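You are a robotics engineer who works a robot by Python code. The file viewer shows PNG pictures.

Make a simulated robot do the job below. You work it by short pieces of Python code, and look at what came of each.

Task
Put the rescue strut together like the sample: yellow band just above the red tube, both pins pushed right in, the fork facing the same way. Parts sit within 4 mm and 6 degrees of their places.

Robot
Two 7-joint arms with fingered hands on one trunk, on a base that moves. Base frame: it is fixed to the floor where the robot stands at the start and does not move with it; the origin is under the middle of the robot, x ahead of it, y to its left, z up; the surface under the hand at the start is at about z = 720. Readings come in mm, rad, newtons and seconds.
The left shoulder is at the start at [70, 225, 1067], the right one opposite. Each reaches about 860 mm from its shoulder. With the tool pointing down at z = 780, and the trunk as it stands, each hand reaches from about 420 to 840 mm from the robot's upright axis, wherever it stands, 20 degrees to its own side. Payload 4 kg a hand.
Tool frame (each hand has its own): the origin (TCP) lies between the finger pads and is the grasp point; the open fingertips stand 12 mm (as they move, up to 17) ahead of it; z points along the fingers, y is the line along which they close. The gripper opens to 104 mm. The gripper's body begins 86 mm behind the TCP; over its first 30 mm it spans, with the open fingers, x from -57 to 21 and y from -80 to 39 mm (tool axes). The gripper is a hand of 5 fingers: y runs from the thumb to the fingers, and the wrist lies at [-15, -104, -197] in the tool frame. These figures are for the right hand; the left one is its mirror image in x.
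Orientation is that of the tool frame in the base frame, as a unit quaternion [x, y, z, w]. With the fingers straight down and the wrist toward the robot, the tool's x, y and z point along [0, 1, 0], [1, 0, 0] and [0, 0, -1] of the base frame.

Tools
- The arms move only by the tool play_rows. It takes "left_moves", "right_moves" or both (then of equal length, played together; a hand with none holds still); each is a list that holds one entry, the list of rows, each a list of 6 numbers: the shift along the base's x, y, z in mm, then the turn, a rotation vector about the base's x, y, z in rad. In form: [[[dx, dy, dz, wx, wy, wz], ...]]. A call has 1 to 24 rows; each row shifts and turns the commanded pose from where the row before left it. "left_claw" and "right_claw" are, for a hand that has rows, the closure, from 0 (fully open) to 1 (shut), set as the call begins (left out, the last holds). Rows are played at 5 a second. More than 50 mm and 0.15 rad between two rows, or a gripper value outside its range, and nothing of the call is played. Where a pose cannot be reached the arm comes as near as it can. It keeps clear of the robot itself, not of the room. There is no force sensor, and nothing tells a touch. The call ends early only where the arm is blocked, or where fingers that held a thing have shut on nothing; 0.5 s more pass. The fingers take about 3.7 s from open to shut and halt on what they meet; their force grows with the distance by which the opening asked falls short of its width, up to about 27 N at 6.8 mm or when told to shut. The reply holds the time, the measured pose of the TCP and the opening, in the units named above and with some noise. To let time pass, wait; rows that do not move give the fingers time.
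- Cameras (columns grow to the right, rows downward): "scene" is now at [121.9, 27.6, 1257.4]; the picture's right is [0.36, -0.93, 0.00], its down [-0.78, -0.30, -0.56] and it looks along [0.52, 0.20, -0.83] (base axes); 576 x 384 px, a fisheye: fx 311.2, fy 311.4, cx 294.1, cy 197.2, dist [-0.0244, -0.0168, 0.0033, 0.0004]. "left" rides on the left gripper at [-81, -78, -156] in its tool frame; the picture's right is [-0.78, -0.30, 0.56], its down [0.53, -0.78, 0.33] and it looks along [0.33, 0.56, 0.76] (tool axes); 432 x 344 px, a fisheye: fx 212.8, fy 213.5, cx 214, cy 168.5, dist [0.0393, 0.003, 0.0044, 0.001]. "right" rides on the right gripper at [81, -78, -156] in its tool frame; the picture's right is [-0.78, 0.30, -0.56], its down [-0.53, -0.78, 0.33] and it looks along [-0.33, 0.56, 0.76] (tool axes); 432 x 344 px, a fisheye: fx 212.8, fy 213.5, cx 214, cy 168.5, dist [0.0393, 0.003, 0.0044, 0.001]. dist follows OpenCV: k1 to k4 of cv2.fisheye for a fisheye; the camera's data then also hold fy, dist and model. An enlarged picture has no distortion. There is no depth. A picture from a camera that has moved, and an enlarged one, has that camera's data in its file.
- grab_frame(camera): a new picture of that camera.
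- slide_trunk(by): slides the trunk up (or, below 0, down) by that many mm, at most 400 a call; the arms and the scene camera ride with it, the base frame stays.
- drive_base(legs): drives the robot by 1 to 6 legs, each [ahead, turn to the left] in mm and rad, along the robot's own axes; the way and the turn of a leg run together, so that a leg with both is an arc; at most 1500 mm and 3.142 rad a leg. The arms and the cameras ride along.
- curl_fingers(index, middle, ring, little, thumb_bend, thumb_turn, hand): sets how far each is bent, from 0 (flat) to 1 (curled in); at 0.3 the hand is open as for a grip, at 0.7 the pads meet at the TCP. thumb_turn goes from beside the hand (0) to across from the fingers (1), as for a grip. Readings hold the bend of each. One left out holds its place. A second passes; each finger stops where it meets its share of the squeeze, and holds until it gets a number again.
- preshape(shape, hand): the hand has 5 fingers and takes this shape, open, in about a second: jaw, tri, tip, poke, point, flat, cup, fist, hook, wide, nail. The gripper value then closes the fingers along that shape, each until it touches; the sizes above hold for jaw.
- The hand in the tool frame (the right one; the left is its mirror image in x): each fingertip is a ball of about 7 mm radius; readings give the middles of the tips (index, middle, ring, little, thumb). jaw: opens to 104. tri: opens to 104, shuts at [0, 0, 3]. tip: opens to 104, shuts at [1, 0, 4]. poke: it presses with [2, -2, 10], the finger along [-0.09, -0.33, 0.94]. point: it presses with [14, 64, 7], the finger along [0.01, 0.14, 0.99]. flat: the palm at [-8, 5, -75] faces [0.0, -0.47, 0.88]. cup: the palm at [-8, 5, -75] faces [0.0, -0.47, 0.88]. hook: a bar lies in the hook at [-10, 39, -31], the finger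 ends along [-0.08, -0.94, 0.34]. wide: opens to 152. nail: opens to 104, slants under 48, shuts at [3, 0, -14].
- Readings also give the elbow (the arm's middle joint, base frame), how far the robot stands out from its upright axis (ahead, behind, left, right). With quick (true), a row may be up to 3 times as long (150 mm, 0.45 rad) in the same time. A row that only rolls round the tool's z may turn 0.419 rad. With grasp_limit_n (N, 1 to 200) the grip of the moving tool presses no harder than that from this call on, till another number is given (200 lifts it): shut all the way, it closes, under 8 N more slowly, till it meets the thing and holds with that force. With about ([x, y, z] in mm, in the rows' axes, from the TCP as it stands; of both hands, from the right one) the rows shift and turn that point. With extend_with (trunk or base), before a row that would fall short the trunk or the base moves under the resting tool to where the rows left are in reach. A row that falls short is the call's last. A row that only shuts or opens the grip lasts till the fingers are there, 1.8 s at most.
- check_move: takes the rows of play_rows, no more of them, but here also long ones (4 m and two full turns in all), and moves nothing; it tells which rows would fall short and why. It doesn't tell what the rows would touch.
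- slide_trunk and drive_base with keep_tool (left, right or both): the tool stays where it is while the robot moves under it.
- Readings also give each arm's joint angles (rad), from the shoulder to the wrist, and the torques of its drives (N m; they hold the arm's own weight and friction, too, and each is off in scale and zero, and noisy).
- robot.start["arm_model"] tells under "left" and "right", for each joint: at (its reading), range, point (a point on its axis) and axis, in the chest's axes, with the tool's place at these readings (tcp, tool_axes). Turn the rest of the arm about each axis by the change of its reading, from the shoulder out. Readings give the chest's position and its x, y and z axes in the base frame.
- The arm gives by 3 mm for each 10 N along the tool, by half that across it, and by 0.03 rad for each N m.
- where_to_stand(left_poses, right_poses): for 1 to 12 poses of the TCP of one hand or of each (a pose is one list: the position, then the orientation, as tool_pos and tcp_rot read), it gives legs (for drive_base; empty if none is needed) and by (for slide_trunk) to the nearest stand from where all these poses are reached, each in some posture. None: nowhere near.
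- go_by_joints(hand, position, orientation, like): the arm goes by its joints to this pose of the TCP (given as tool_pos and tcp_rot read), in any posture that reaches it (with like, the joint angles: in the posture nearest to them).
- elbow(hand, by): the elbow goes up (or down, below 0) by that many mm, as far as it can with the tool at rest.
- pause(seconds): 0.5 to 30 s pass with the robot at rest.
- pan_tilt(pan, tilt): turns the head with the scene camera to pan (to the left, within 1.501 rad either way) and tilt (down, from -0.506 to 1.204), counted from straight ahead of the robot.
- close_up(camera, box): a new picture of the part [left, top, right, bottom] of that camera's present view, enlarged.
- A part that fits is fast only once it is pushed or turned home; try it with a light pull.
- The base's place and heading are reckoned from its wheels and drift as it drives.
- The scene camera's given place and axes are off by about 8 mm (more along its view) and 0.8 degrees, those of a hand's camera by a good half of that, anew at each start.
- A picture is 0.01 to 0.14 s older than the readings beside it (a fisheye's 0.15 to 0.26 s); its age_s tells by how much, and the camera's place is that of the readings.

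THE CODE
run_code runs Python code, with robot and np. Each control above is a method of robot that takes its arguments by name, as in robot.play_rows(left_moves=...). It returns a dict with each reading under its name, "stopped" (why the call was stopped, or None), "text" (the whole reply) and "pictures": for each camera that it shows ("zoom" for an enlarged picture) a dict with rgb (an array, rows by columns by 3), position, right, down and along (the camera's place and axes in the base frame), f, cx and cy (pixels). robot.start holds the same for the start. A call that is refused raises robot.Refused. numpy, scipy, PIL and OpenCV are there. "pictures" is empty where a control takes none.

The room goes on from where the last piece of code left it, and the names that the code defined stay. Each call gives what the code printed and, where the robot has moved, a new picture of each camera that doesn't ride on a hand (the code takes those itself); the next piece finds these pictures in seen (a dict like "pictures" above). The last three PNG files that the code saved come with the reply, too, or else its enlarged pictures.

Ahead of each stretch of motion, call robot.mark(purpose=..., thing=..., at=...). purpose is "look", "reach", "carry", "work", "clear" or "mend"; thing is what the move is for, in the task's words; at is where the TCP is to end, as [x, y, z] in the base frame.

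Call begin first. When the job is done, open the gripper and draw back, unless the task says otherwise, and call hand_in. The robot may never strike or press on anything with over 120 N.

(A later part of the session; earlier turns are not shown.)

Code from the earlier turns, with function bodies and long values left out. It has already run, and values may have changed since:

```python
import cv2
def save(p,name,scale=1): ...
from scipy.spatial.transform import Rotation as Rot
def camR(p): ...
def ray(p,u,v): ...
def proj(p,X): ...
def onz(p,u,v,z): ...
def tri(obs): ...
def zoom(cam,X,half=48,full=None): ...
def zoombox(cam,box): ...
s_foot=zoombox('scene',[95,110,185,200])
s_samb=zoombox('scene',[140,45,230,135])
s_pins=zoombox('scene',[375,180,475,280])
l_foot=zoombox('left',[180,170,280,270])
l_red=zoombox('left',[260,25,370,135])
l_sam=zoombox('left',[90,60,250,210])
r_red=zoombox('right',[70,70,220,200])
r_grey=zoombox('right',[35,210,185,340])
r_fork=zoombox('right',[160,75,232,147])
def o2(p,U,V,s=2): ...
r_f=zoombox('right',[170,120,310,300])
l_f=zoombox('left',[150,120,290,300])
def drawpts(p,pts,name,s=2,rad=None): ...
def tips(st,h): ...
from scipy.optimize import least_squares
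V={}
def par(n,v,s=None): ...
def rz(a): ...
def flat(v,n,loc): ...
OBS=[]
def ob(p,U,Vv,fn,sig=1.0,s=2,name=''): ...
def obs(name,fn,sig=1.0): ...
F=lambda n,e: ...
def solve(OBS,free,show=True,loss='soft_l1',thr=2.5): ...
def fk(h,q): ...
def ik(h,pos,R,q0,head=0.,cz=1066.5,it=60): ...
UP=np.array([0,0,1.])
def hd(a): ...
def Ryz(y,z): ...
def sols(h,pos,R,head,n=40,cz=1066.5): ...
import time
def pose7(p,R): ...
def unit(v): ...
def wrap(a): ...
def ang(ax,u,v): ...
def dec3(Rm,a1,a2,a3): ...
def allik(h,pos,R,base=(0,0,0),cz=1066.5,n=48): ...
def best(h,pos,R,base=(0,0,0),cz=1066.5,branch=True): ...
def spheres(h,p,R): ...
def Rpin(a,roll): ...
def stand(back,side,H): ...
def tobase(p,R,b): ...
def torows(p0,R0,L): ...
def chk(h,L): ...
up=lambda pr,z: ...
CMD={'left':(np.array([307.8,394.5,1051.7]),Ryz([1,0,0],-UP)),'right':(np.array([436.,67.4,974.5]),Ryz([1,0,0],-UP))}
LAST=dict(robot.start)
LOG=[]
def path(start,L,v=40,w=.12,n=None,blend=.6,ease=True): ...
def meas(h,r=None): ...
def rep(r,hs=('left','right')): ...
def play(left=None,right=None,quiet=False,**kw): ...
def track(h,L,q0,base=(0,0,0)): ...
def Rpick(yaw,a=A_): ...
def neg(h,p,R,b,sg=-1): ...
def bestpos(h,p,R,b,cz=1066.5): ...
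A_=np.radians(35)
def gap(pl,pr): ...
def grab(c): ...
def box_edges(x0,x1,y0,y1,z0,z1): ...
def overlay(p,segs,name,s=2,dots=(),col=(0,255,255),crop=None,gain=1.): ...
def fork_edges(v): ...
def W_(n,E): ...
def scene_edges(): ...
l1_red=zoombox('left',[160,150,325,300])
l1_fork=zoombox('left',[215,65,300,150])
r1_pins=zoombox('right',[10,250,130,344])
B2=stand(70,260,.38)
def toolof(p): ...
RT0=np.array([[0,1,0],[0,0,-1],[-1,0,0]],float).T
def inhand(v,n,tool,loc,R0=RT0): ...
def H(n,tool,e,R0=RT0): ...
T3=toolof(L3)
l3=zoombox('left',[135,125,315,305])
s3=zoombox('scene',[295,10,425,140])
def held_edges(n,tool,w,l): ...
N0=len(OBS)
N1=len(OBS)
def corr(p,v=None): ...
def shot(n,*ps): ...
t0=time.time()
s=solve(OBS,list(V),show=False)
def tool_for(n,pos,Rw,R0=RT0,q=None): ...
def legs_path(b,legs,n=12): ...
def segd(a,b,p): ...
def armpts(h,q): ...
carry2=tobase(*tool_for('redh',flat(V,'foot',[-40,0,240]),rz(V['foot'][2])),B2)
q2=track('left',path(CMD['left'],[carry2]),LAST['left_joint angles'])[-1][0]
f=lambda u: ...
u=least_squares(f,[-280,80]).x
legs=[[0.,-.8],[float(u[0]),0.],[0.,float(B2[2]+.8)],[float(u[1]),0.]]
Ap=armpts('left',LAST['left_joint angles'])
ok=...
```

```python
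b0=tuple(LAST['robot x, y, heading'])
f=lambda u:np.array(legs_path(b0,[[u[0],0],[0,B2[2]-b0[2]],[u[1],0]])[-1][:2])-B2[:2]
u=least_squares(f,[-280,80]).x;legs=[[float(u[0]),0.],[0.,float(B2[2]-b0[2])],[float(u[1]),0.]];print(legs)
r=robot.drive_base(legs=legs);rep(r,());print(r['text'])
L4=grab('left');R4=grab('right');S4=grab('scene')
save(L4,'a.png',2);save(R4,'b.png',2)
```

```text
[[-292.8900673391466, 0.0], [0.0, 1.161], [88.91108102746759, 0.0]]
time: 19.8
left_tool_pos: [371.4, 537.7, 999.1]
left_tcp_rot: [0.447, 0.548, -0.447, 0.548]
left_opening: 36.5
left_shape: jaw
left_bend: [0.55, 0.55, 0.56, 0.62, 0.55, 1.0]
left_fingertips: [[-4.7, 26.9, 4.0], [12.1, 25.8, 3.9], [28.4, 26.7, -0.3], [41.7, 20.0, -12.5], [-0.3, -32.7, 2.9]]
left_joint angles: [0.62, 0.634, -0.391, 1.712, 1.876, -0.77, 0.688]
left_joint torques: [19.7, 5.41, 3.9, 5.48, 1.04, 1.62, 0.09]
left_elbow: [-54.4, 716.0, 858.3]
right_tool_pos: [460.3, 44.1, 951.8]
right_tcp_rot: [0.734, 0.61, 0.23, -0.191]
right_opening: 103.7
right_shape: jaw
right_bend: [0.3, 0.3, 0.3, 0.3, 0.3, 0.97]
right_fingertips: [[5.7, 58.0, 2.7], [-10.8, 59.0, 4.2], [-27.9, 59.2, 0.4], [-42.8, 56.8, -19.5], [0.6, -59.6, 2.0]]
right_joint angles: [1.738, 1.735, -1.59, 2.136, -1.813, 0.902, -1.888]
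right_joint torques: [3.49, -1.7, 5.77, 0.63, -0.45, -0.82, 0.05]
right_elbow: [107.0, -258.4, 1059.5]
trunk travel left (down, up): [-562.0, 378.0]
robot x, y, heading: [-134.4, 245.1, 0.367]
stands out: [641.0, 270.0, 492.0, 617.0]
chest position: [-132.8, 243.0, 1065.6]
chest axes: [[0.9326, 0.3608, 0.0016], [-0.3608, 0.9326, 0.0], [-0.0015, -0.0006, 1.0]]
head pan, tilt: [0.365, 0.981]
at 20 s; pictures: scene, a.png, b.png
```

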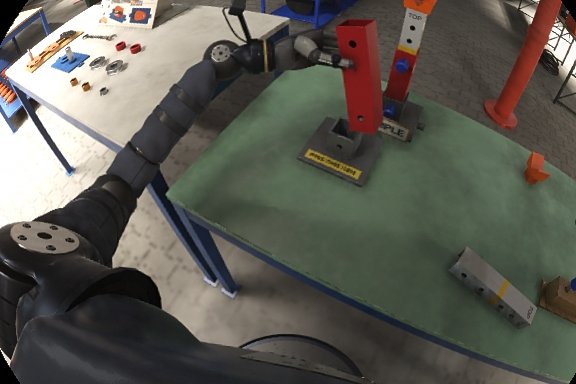

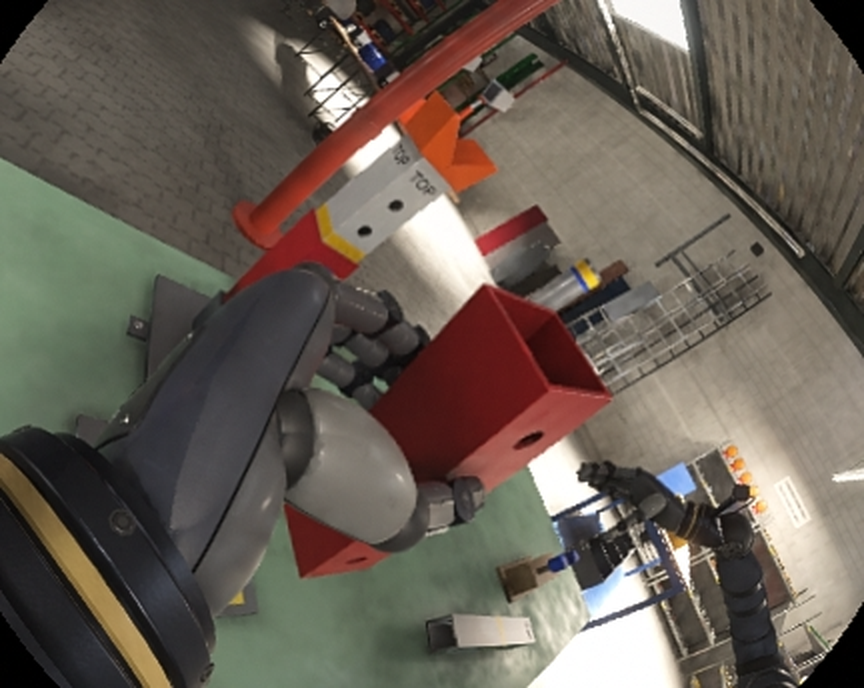

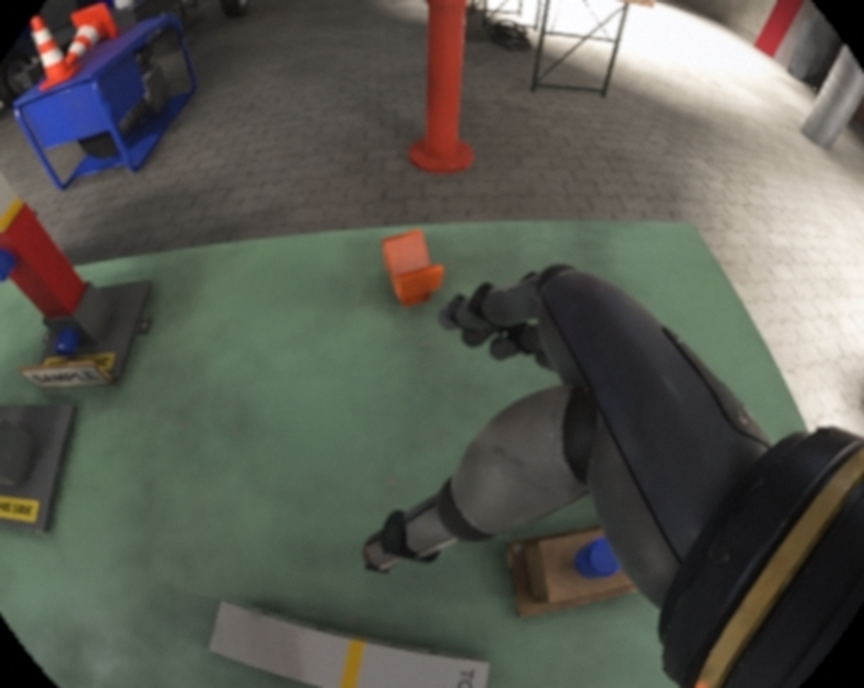

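```python
def foot_edges(n):
    v=V;return W_(n,box_edges(-v['pw'],v['pw'],-v['pw'],v['pw'],0,v['pt'])+box_edges(-v['so'],v['so'],-v['so'],v['so'],v['pt'],v['sh'])+box_edges(-v['si'],v['si'],-v['si'],v['si'],v['sh'],v['sh']))
def scene_edges():
    v=V
    return foot_edges('foot')+foot_edges('sam')+W_('sam',box_edges(-v['rw'],v['rw'],-v['rw'],v['rw'],v['sh'],v['pt']+200))+W_('grey',box_edges(-v['gw'],v['gw'],-110,110,0,2*v['gw']))+W_('fork',fork_edges(v))+W_('rack',box_edges(-v['kw'],v['kw'],-v['kl'],v['kl'],v['kb'],v['kh']))
par('odo1',[0,0,0],[15,15,.03]);ODO='odo1'
_zb=zoombox
NS=[0];SH={}
def tag(p):
    p['odo']=ODO
    if p['cam']!='scene':
        k=(p['cam'],tuple(p['position']))
        if k not in SH: NS[0]+=1;SH[k]='sh%d'%NS[0];shot(SH[k])
        p['shot']=SH[k]
    return p
def zb(cam,box): return tag(_zb(cam,box))
def zat(cam,X,half):
    f=tag(grab(cam));u,v=proj(corr(f),X);Hh,Ww=f['rgb'].shape[:2]
    u=min(max(u,half),Ww-half);v=min(max(v,half),Hh-half)
    return zb(cam,[int(u-half),int(v-half),int(u+half),int(v+half)])
s4f=zb('scene',[292,95,388,191]);s4g=zb('scene',[445,225,576,345]);r4=zb('right',[195,235,325,344])
overlay(s4f,scene_edges(),'a.png',gain=1.4);overlay(s4g,scene_edges(),'b.png',gain=1.4);overlay(r4,scene_edges(),'c.png',gain=1.4)
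```

```text
at 20 s; pictures: a.png, b.png, c.png
```

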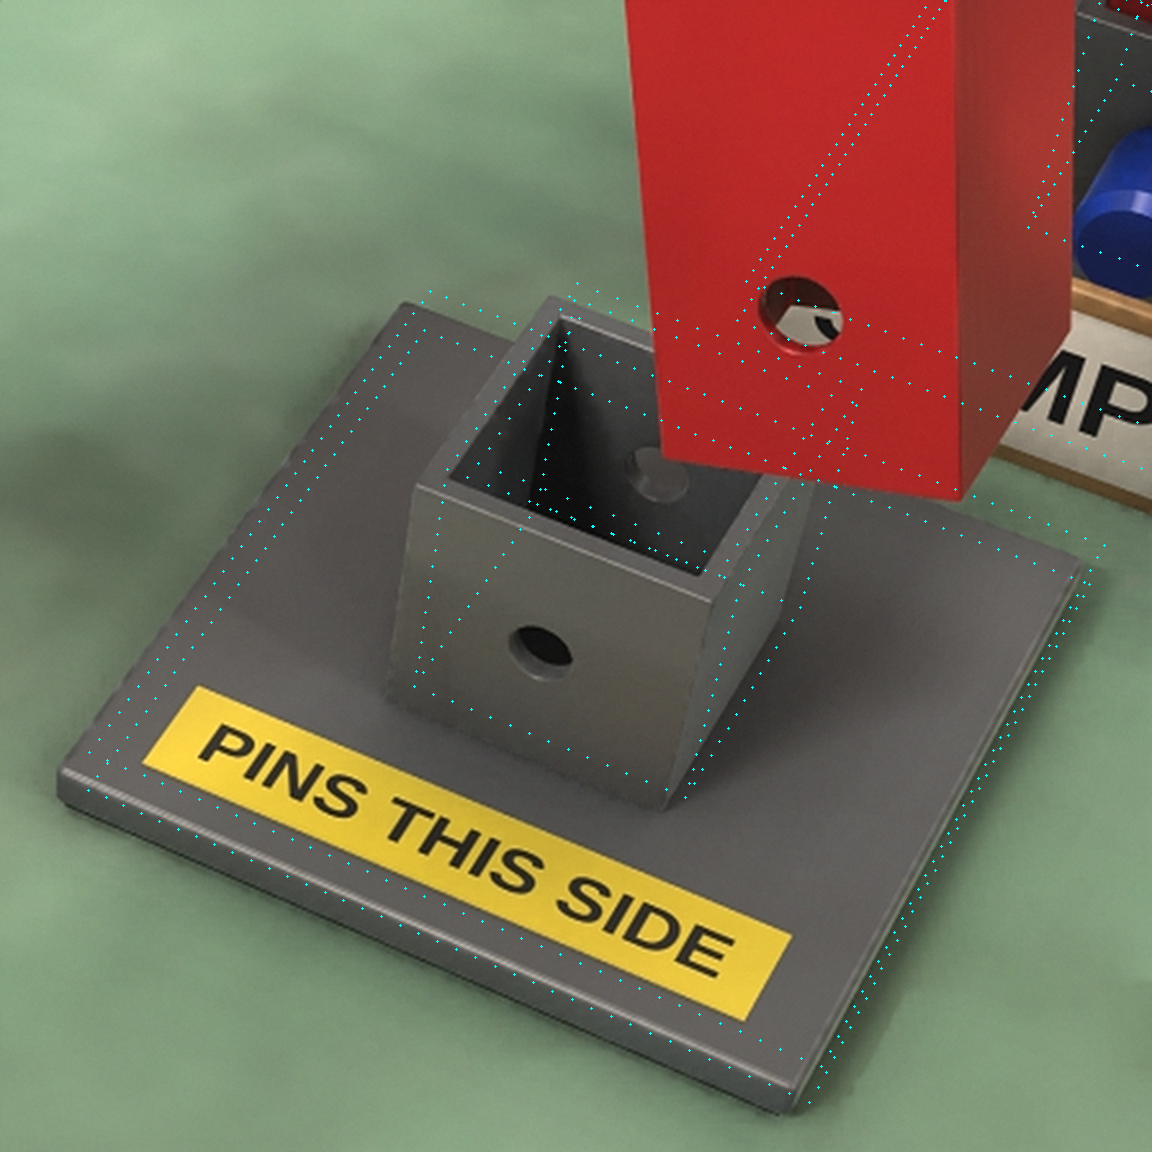

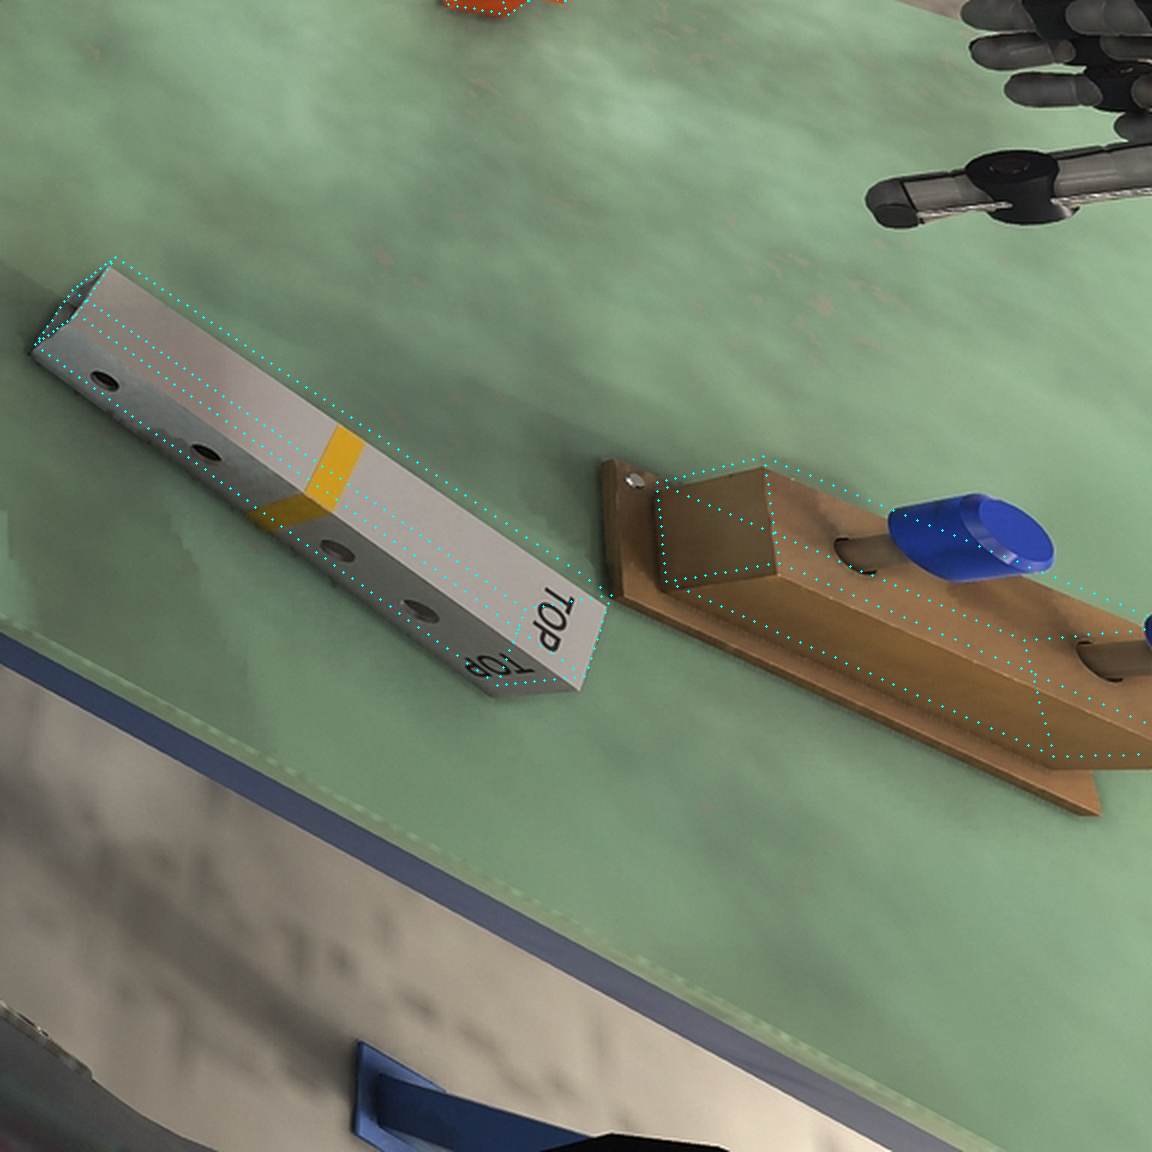

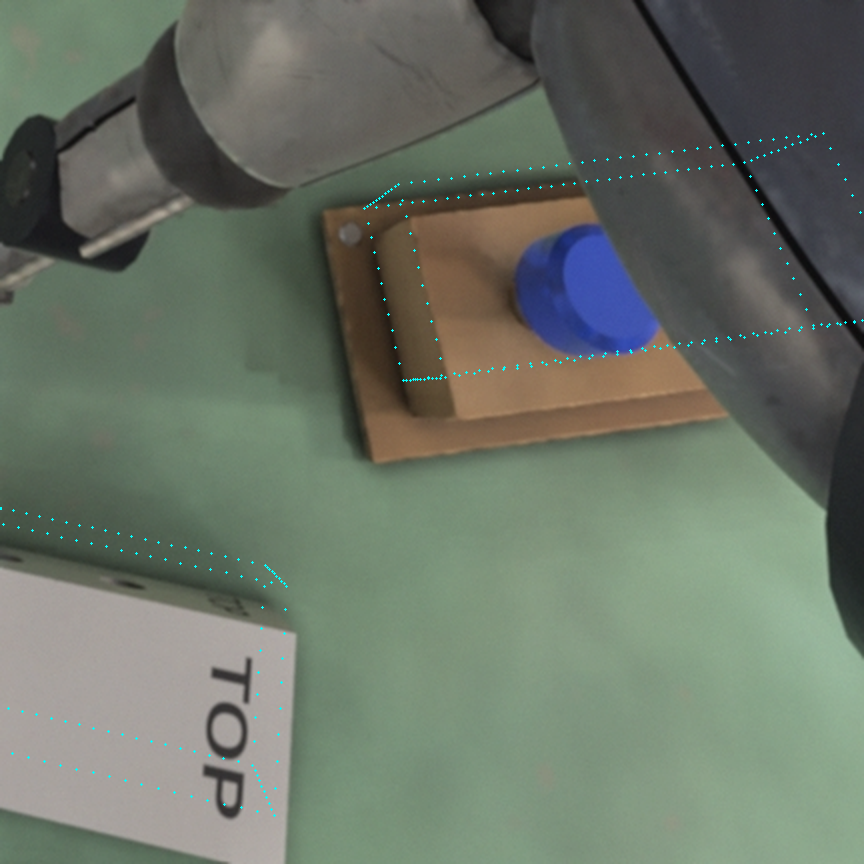

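```python
for uv,e in [((414,485),'-so,so,sh'),((713,603),'-so,-so,sh'),((552,295),'so,so,sh'),((448,478),'-si,si,sh'),((699,576),'-si,-si,sh'),((562,317),'si,si,sh'),((541,653),'-so,0,hh'),((664,812),'-so,-so,pt')]: ob(s4f,*uv,F('foot',e),name=e)
for n,uv in (('lab_FR',(793,936)),('lab_NR',(745,1022))): ob(s4f,*uv,lambda v,n=n:np.array([*v[n],v['tz']+v['pt']+.2]),name=n)
for uv,n,e in [((109,267),'grey','gw,gl,2*gw'),((609,606),'grey','gw,-gl,2*gw'),((580,692),'grey','-gw,-gl,2*gw'),((30,352),'grey','-gw,gl,0'),((104,382),'grey','-gw,gh[0],gw'),((206,454),'grey','-gw,gh[1],gw'),((337,550),'grey','-gw,gh[2],gw'),((421,610),'grey','-gw,gh[3],gw'),((341,424),'grey','gw,gb[0],2*gw'),((366,441),'grey','gw,gb[1],2*gw'),((764,467),'rack','kw,kl,kh'),((779,577),'rack','-kw,kl,kh'),((1014,534),'pin1','0,0,ph')]: ob(s4g,*uv,F(n,e),name=e)
par('screw',[445,-45,729])
for p,uv in ((s_pins,(98,477)),(r_f,(200,563)),(s4g,(635,481)),(r4,(350,233))): ob(p,*uv,lambda v:v['screw'],1.5,name='screw')
for uv,n,e in [((297,634),'grey','gw,-gl,2*gw'),((415,217),'rack','kw,kl,kh'),((455,418),'rack','-kw,kl,kh')]: ob(r4,*uv,F(n,e),1.5,name=e)
def full(keys=('cam_scene','cam_left','cam_right','tz','foot'),thr=3):
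    s=solve(OBS,list(V),show=False);print('rms',np.sqrt(np.mean(s.fun**2)))
    for k in list(keys)+[ODO]: print(k,np.round(V[k],4).tolist())
    for j,o in enumerate(OBS):
        if 'uv' in o:
            e=(proj(corr(o['p']),o['fn'](V))-o['uv'])/o['sig']
            if np.abs(e).max()>thr: print(' big',j,o['name'],o['p']['cam'],e.round(1))
full()
robot.mark(purpose='look',thing='pins and foot of the strut',at=meas('left')[0].tolist())
r=robot.pan_tilt(pan=-.15,tilt=.75);rep(r,())
s5s=zat('scene',flat(V,'sam',[0,0,270]),60);s5k=zat('scene',flat(V,'fork',[0,0,40]),48);r5=zb('right',[5,95,125,275])
overlay(s5s,scene_edges(),'a.png',gain=1.2);overlay(s5k,scene_edges(),'b.png',gain=1.2);overlay(r5,scene_edges(),'c.png',gain=1.4)
```

```text
rms 0.7821781949654395
cam_scene [-5.4891, 8.6067, -4.7644, 0.0013, 0.0089, -0.001]
cam_left [-5.4711, -2.8226, 4.7711, 0.0065, 0.0024, -0.001]
cam_right [0.2067, -2.6367, 1.0225, -0.0012, -0.0051, 0.0014]
tz 720.9598
foot [416.4366, 549.876, 0.2151]
odo1 [7.5121, -0.5585, 0.0003]
 big 32 pl_NR scene [-4.1 -1.2]
 big 124 tip4 right [ 1.1 -3. ]
 big 213 kw,kl,kh right [-3.2  0.1]
at 21 s; pictures: scene, a.png, b.png, c.png
```

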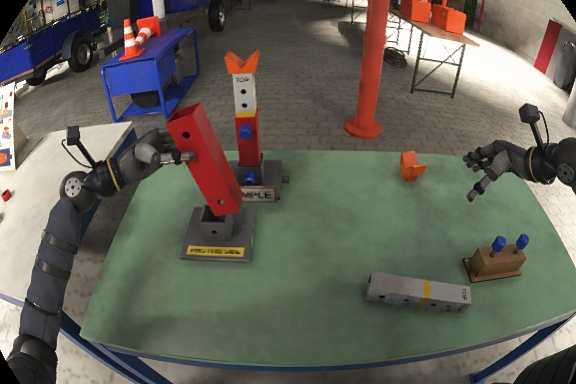

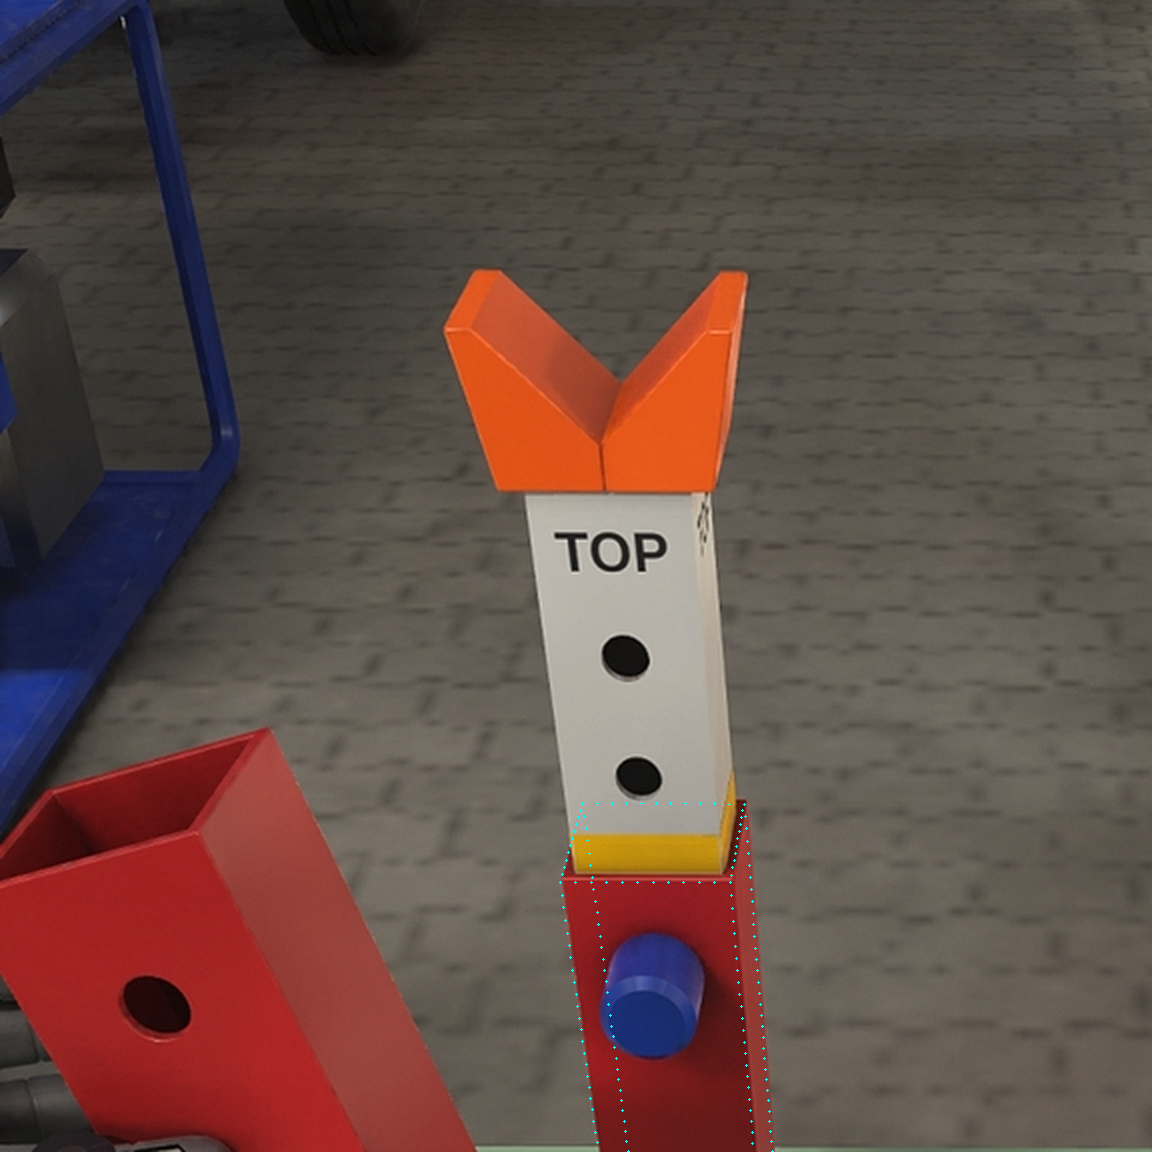

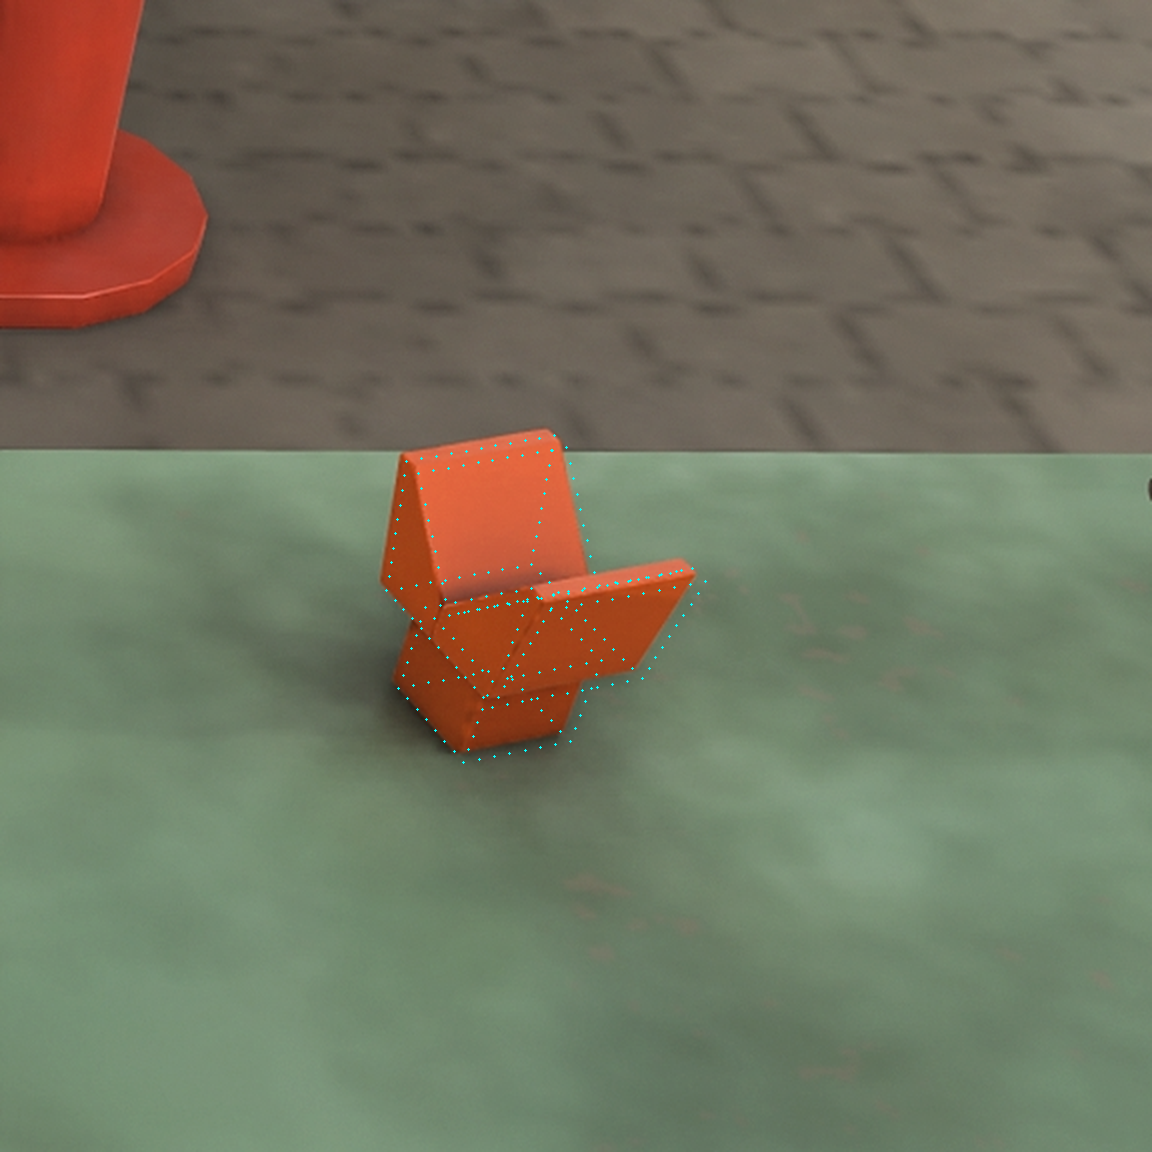

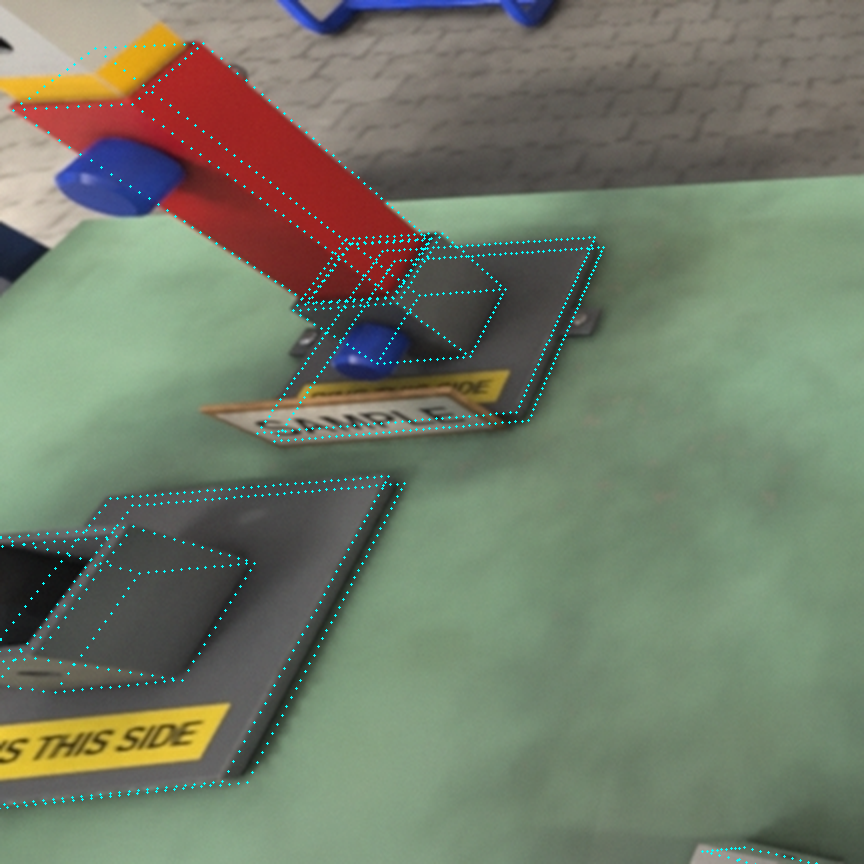

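```python
for uv,e in [((626,658),'-gw,0,samg-gh[3]'),((639,778),'-gw,0,samg-gh[2]'),((562,879),'-rw,rw,pt+2*rl'),((732,879),'-rw,-rw,pt+2*rl'),((746,800),'rw,-rw,pt+2*rl'),((444,330),'-fd,ft,samg+gl+fh1-fh0'),((748,273),'fd,-ft,samg+gl+fh1-fh0'),((497,490),'-fd,fw,samg+gl'),((714,491),'-fd,-fw,samg+gl'),((474,270),'fd,ft,samg+gl+fh1-fh0')]: ob(s5s,*uv,F('sam',e),1.3,name=e)
for uv,e in [((402,453),'ft,fd,fh1'),((549,428),'ft,-fd,fh1'),((696,574),'-ft,-fd,fh1'),((543,602),'-ft,fd,fh1'),((380,581),'fw,fd,fh0'),((636,668),'-fw,-fd,fh0'),((461,753),'-fs,fs,0'),((562,732),'-fs,-fs,0'),((393,681),'fs,fs,0')]: ob(s5k,*uv,F('fork',e),2,name=e)
for uv,e in [((9,105),'-rw,rw,pt+2*rl'),((201,41),'rw,-rw,pt+2*rl')]: ob(r5,*uv,F('sam',e),2,name=e)
for n,uv in (('lab_FR',(232,703)),('lab_NR',(203,760))): ob(r5,*uv,lambda v,n=n:np.array([*v[n],v['tz']+v['pt']+.2]),1.3,name=n)
full()
s5f=zat('scene',flat(V,'foot',[0,0,50]),48);s5g=zat('scene',flat(V,'grey',[0,0,20]),60);s5p=zat('scene',flat(V,'rack',[0,0,60]),42)
overlay(s5f,scene_edges(),'a.png',gain=1.4);overlay(s5g,[],'b.png',gain=1.4);overlay(s5p,[],'c.png',gain=1.4)
```

```text
rms 0.8366087513574278
cam_scene [-3.4517, 8.1015, -6.675, -0.0009, 0.0068, -0.0042]
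cam_left [-5.191, -3.2949, 3.6954, 0.0035, 0.0028, -0.0044]
cam_right [0.5531, -2.9383, 0.428, -0.0004, -0.0043, -0.0028]
tz 721.4071
foot [413.7916, 548.8984, 0.2181]
odo1 [4.73, -0.0697, -0.001]
 big 32 pl_NR scene [-4.2 -1.2]
 big 124 tip4 right [ 0.4 -3.7]
 big 128 tip4 left [-1.7 -3.6]
 big 213 kw,kl,kh right [-3.2  0.2]
at 21 s; pictures: a.png, b.png, c.png
```

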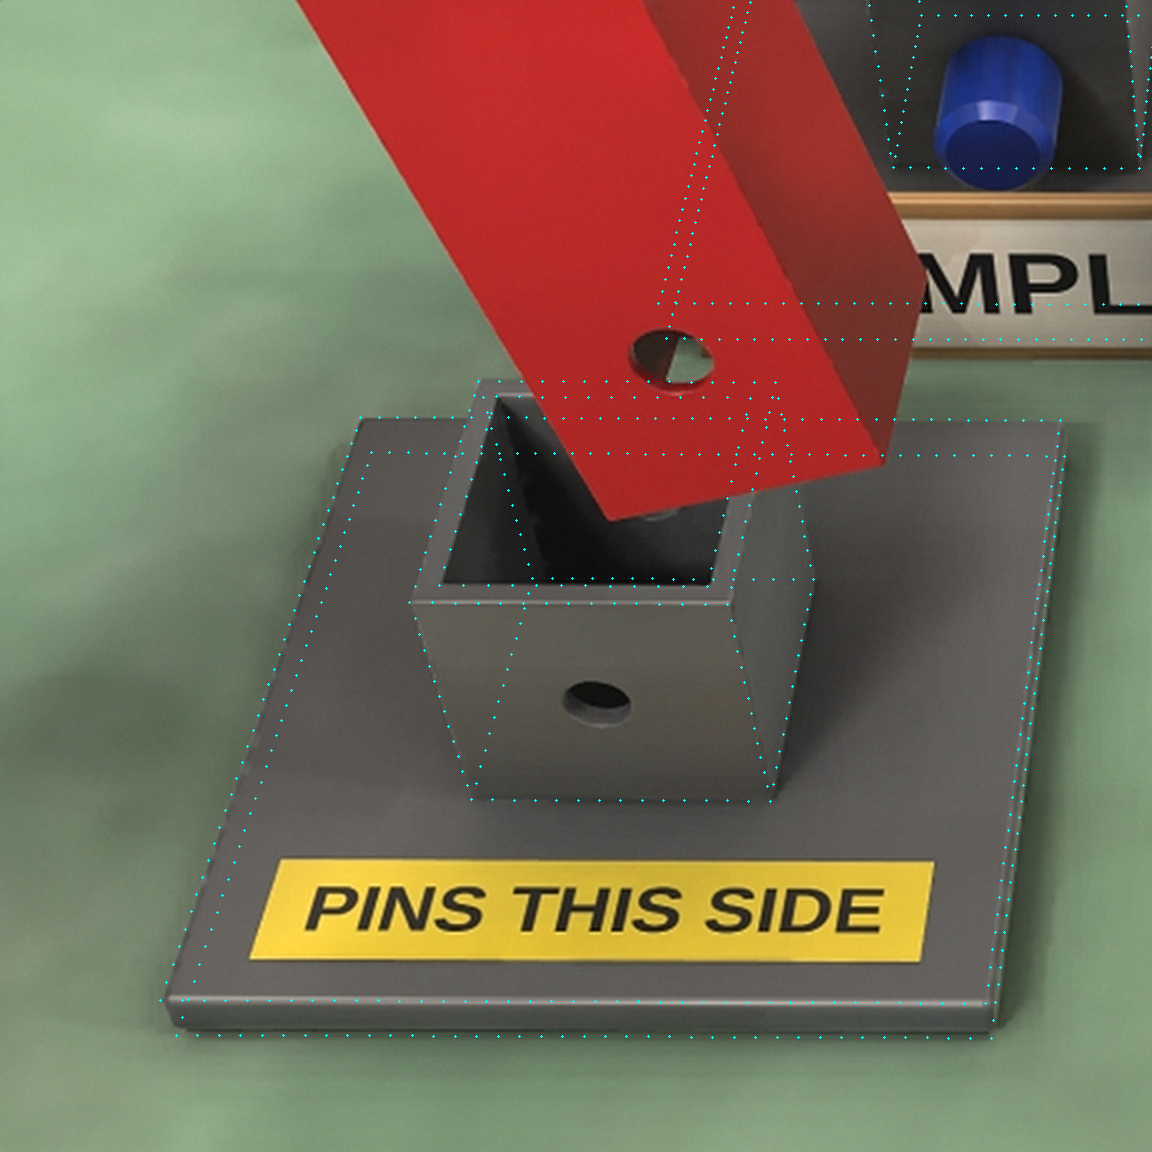

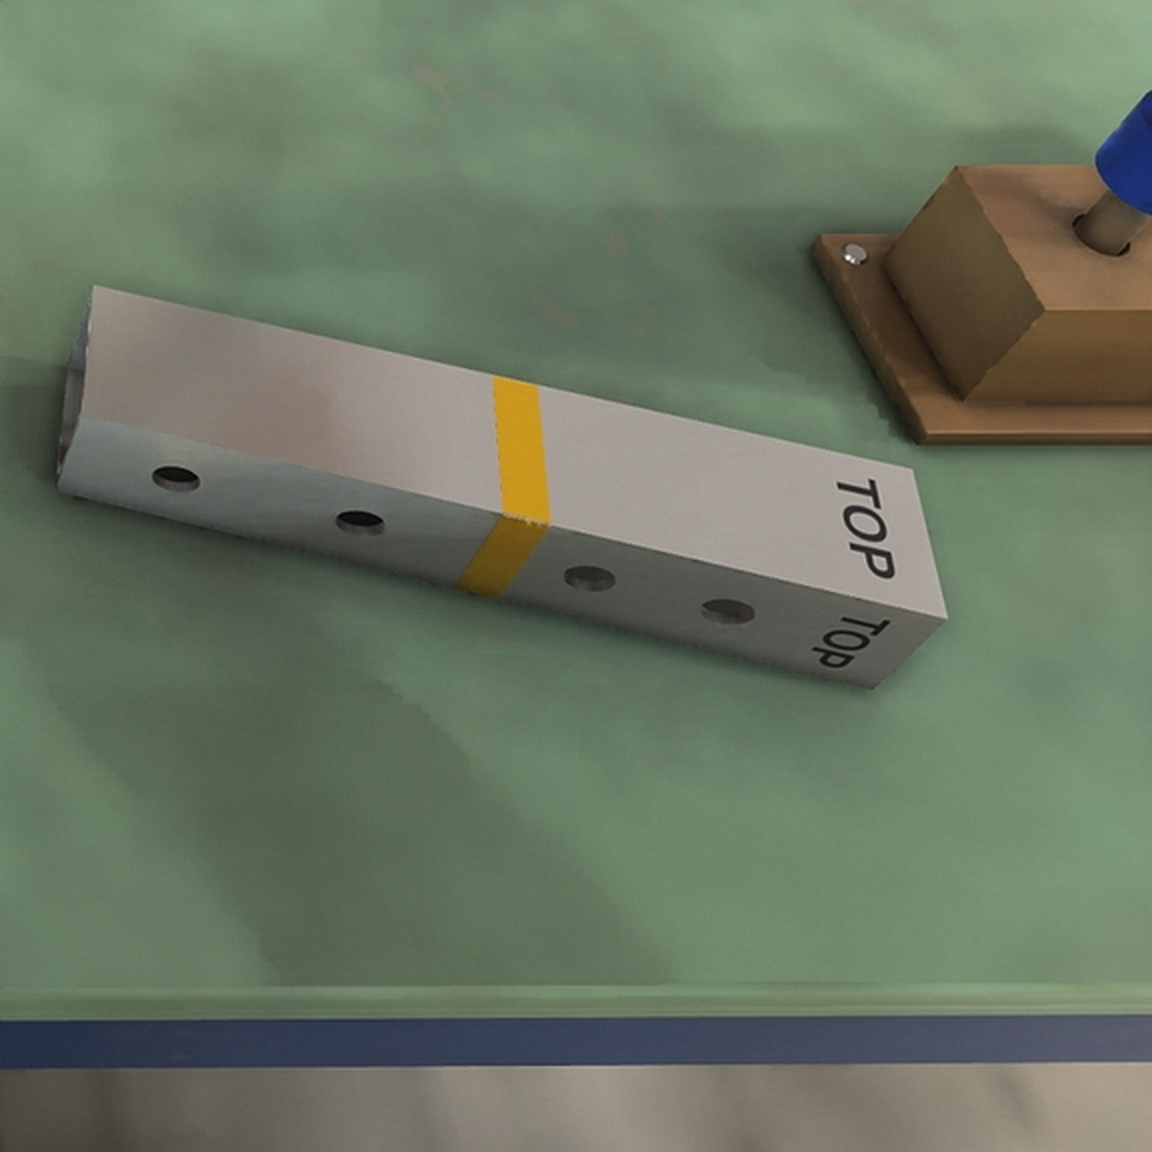

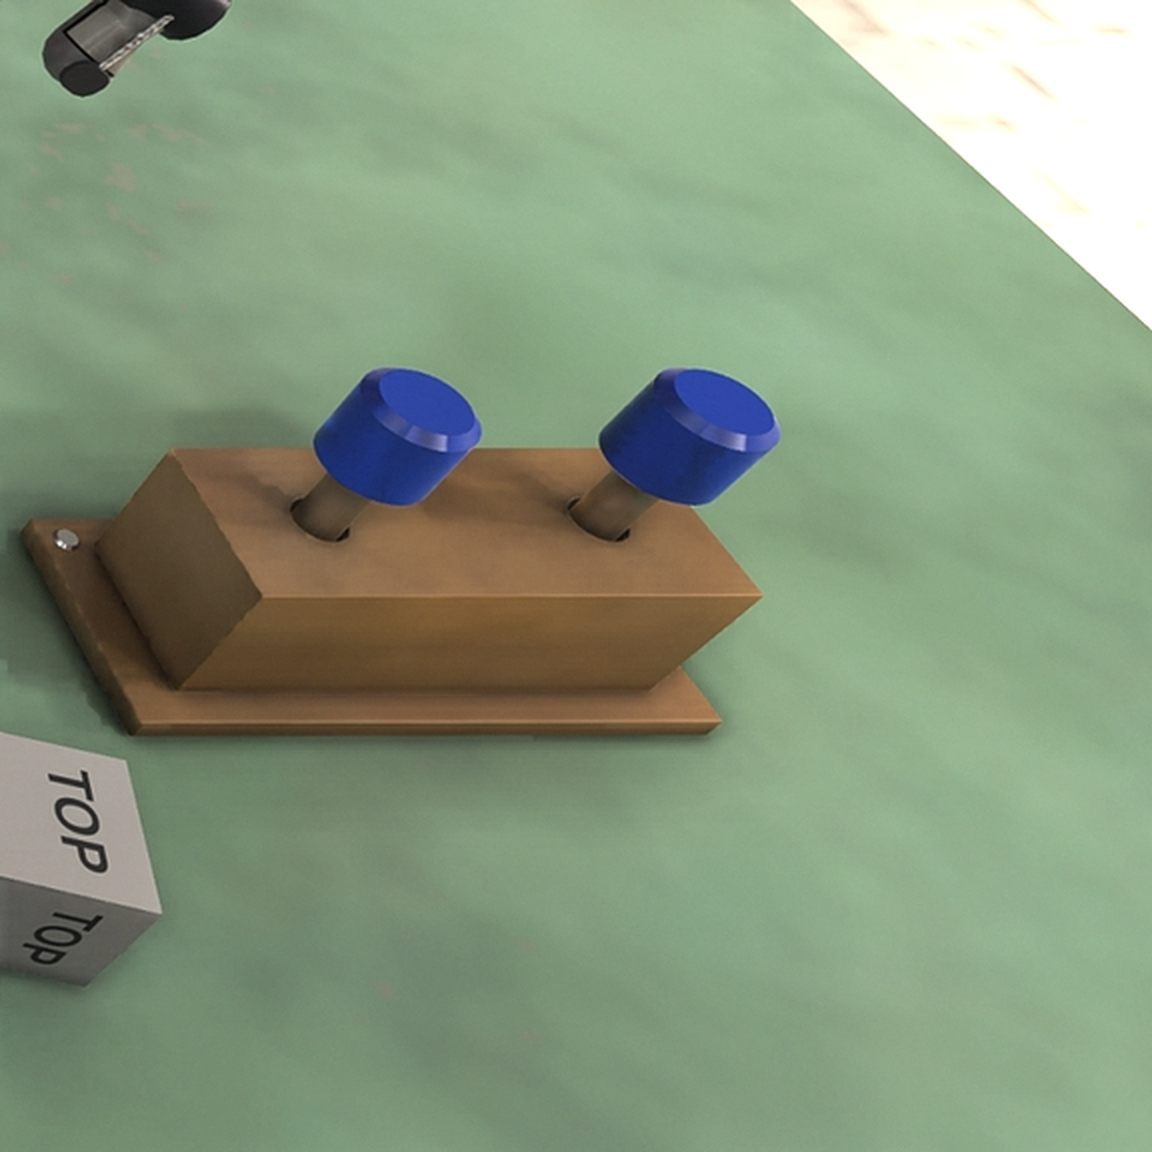

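```python
for uv,e in [((412,602),'-so,so,sh'),((732,604),'-so,-so,sh'),((479,379),'so,so,sh'),((442,584),'-si,si,sh'),((711,586),'-si,-si,sh'),((497,395),'si,si,sh'),((598,704),'-so,0,hh'),((773,800),'-so,-so,pt')]: ob(s5f,*uv,F('foot',e),name=e)
for n,uv in (('lab_FR',(935,862)),('lab_NR',(920,962))): ob(s5f,*uv,lambda v,n=n:np.array([*v[n],v['tz']+v['pt']+.2]),name=n)
for uv,e in [((93,285),'gw,gl,2*gw'),((913,469),'gw,-gl,2*gw'),((948,619),'-gw,-gl,2*gw'),((874,690),'-gw,-gl,0'),((57,487),'-gw,gl,0'),((176,479),'-gw,gh[0],gw'),((360,523),'-gw,gh[1],gw'),((590,578),'-gw,gh[2],gw'),((728,612),'-gw,gh[3],gw'),((493,375),'gw,gb[0],2*gw'),((538,385),'gw,gb[1],2*gw')]: ob(s5g,*uv,F('grey',e),name=e)
for uv,n,e in [((172,448),'rack','kw,kl,kh'),((262,596),'rack','-kw,kl,kh'),((763,596),'rack','-kw,-kl,kh'),((426,401),'pin1','0,0,ph'),((723,401),'pin2','0,0,ph')]: ob(s5p,*uv,F(n,e),name=e)
ob(s5p,67,539,lambda v:v['screw'],1.5)
par('pr',13.5,2);par('pl',28,4);par('pc',3,1)
TH=np.linspace(0,2*np.pi,48,endpoint=False)
def ring(c,ax,r):
    u=unit(np.cross(ax,[.3,.5,.8]));w=np.cross(ax,u);return c+r*(np.cos(TH)[:,None]*u+np.sin(TH)[:,None]*w)
def headpts(v,top,ax): return np.vstack([ring(top,ax,v['pr']-v['pc']),ring(top+ax*v['pc'],ax,v['pr']),ring(top+ax*v['pl'],ax,v['pr'])])
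def projN(p,X):
    c=np.linalg.solve(camR(p),(X-p['position']).T).T;return c[:,:2]/c[:,2:]*p['f']+[p['cx'],p['cy']]
def blob(p,U,Vv):
    im=cv2.resize(p['rgb'],None,fx=4,fy=4,interpolation=cv2.INTER_CUBIC).astype(float)
    b=(im[...,2]-np.maximum(im[...,0],im[...,1]))/(im[...,2]+12)
    n,lab=cv2.connectedComponents((b>.22).astype(np.uint8));m=(lab==lab[int(Vv*2),int(U*2)]).astype(np.uint8)
    c=max(cv2.findContours(m,cv2.RETR_EXTERNAL,cv2.CHAIN_APPROX_NONE)[0],key=len)[:,0];return (c+.5)/4-.5
def obhead(p,U,Vv,fn,angs=None,sig=1.):
    an=np.radians(np.arange(0,360,30) if angs is None else np.array(angs));D=np.c_[np.cos(an),np.sin(an)];m=(blob(p,U,Vv)@D.T).max(0)
    return dict(p=p,res=lambda v,c:(projN(c,headpts(v,*fn(v)))@D.T).max(0)-m,sig=sig,name='head')
for p,uv,n in ((s5p,(400,450),'pin1'),(s5p,(690,450),'pin2'),(s_pins,(430,420),'pin1'),(s_pins,(870,470),'pin2'),(s4g,(960,540),'pin1'),(r1_pins,(420,280),'pin1'),(r1_pins,(620,180),'pin2'),(r_f,(505,670),'pin2')):
    OBS.append(obhead(p,*uv,lambda v,n=n:(flat(v,n,[0,0,v['ph']]),-UP)))
par('gap1',0,3);par('gap2',0,3)
for p,uv in ((s_samb,(600,830)),(s5f,(1000,90)),(s_foot,(1055,160))): OBS.append(obhead(p,*uv,lambda v:(flat(v,'sam',[-v['so']-v['pl']-v['gap1'],0,v['hh']]),hd(v['sam'][2])),sig=1.5))
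for p,uv in ((s_samb,(400,280)),(s5s,(650,1010)),(r5,(120,180))): OBS.append(obhead(p,*uv,lambda v:(flat(v,'sam',[-v['rw']-v['pl']-v['gap2'],0,v['hh']+140]),hd(v['sam'][2])),sig=1.5))
full(('cam_scene','cam_left','cam_right','tz','foot','pr','pl','pc','ph','gap1','gap2','pin1','pin2','hh','pt','sh','si','so','rw','gw','samg'))
```

```text
rms 0.8294741069951891
cam_scene [-2.6247, 6.9232, -6.9063, -0.0028, 0.006, -0.0053]
cam_left [-5.0585, -3.6336, 3.9061, 0.0023, 0.0034, -0.0047]
cam_right [0.8582, -4.4921, 1.202, -0.0021, -0.005, -0.0046]
tz 721.381
foot [413.168, 548.2007, 0.2199]
pr 13.676
pl 27.1867
pc 2.6453
ph 111.6151
gap1 3.1355
gap2 3.2396
pin1 [431.2006, -86.9094, 0.0]
pin2 [449.1451, -164.9213, 0.0]
hh 42.0454
pt 11.7336
sh 71.6222
si 25.7882
so 30.3817
rw 24.6888
gw 21.4216
samg 211.6268
odo1 [3.6696, 0.1055, -0.002]
 big 32 pl_NR scene [-3.8 -1.1]
 big 128 tip4 left [-2.1 -3.5]
 big 185 -so,so,sh scene [3.8 0.8]
 big 207 0,0,ph scene [-0.4 -3.6]
 big 213 kw,kl,kh right [-3.2  0. ]
at 21 s; pictures: none, as the robot has not moved
```

```python
def chest(r): return np.array(r['chest position']),Rot.from_matrix(np.array(r['chest axes']).T).as_matrix()
def ride(c0,c1):
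    for h in CMD:
        M=c1[1]@c0[1].T;CMD[h]=(c1[0]+M@(CMD[h][0]-c0[0]),M@CMD[h][1])
for r_ in LOG: print(r_['chest position'],r_['chest axes'][0],r_['chest axes'][2],r_['robot x, y, heading'])
ride(chest(LOG[3]),chest(LAST))
for h,p in (('left',L4),('right',R4)):
    for m in (meas(h,LOG[-2]),meas(h),toolof(p),toolof(grab(h))): print(h,(m[0]-CMD[h][0]).round(1),Rot.from_matrix(m[1]@CMD[h][1].T).as_rotvec())
def w2r(p,R): o=V[ODO];M=rz(-o[2]);return M@(np.array(p)-[o[0],o[1],0]),M@R
def r2w(p,R,v=None,odo=None): o=(v or V)[odo or ODO];M=rz(o[2]);return M@p+[o[0],o[1],0],M@R
BASE=tuple(LAST['robot x, y, heading'])
d=hd(V['foot'][2]);lf=np.cross(UP,d);Fc=flat(V,'foot',[0,0,0])
Rp=Rpick(-.35,A_)
gP=w2r(flat(V,'pin1',[0,0,V['ph']-10])+Rp[:,1]*1.0,Rp)
hov=w2r(*tool_for('redh',Fc+[0,0,72+100+12],rz(V['foot'][2])))
print(chk('left',[hov,up(hov,-72)]))
Rins=Rpin(A_,np.radians(22))
pre=w2r(Fc+[0,0,42]-d*140,Rins)
print(chk('right',[up(gP,55),gP,up(gP,75),up(pre,70),pre,(pre[0]+d*92,pre[1])]))
for P_ in (gP,pre): print(bestpos('right',*P_,BASE))
```

```text
[0.9, 0.1, 1066.1] [1.0, 0.0, -0.0001] [0.0001, 0.0, 1.0] [-0.2, 0.0, 0.001]
[-0.7, -0.2, 1065.6] [1.0, 0.0, -0.0001] [0.0001, -0.0001, 1.0] [-0.2, 0.0, 0.001]
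[-0.7, -0.2, 1065.6] [1.0, 0.0, -0.0002] [0.0002, -0.0001, 1.0] [-0.2, 0.0, 0.001]
[-0.6, -0.4, 1068.1] [1.0, 0.0, -0.0005] [0.0005, -0.0001, 1.0] [-0.2, 0.0, 0.001]
[-1.1, -0.9, 1068.1] [0.7082, -0.706, -0.0004] [0.0001, -0.0005, 1.0] [0.8, -0.5, -0.781]
[-132.8, 243.0, 1065.6] [0.9326, 0.3608, 0.0016] [-0.0015, -0.0006, 1.0] [-134.4, 245.1, 0.367]
[-128.3, 244.1, 1066.6] [0.9326, 0.3609, -0.0004] [0.0004, 0.0001, 1.0] [-134.4, 245.1, 0.369]
left [-4.1 -1.5  3.6] [ 0.     0.    -0.005]
left [-1.  -1.   1.7] [-0.001  0.003 -0.002]
left [-3.5 -1.4  3.5] [-0.    -0.001 -0.003]
left [-2.4 -0.2  1.5] [ 0.001  0.002 -0.001]
right [-3.8 -0.8  3.2] [-0.004  0.001 -0.003]
right [-1.3 -0.4  2.2] [-0.003  0.003 -0.002]
right [-3.3 -2.5  3.6] [-0.005  0.001 -0.004]
right [-0.8  1.   1.3] [-0.004  0.003 -0.003]
every row is in reach
left fingertips at the last pose, as now bent (base frame): [[432.0, 559.0, 880.0], [430.0, 564.0, 864.0], [429.0, 572.0, 849.0], [420.0, 586.0, 839.0], [374.0, 549.0, 873.0]]
right hand would fall short: row 4, 5, 6 (row 4: joint 4 at its end (1 is at the shoulder); short by 453.0 mm and 1.937 rad; another posture of the arm reaches the last pose; with extend_with the robot looks for a place from which the rows are in reach)
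right fingertips at the last pose, as now bent (base frame): [[348.0, 588.0, 738.0], [357.0, 596.0, 750.0], [362.0, 603.0, 765.0], [353.0, 608.0, 788.0], [374.0, 484.0, 787.0]]
(np.float64(0.47), array([ 1.39,  1.99, -1.76,  2.04, -1.92,  0.38, -1.97]), array([  15., -270., 1085.]))
(np.float64(0.28), array([ 1.66, -0.12, -2.12,  1.83, -2.58,  1.21, -2.67]), array([ 295.,  230., 1086.]))
at 21 s; pictures: scene
```

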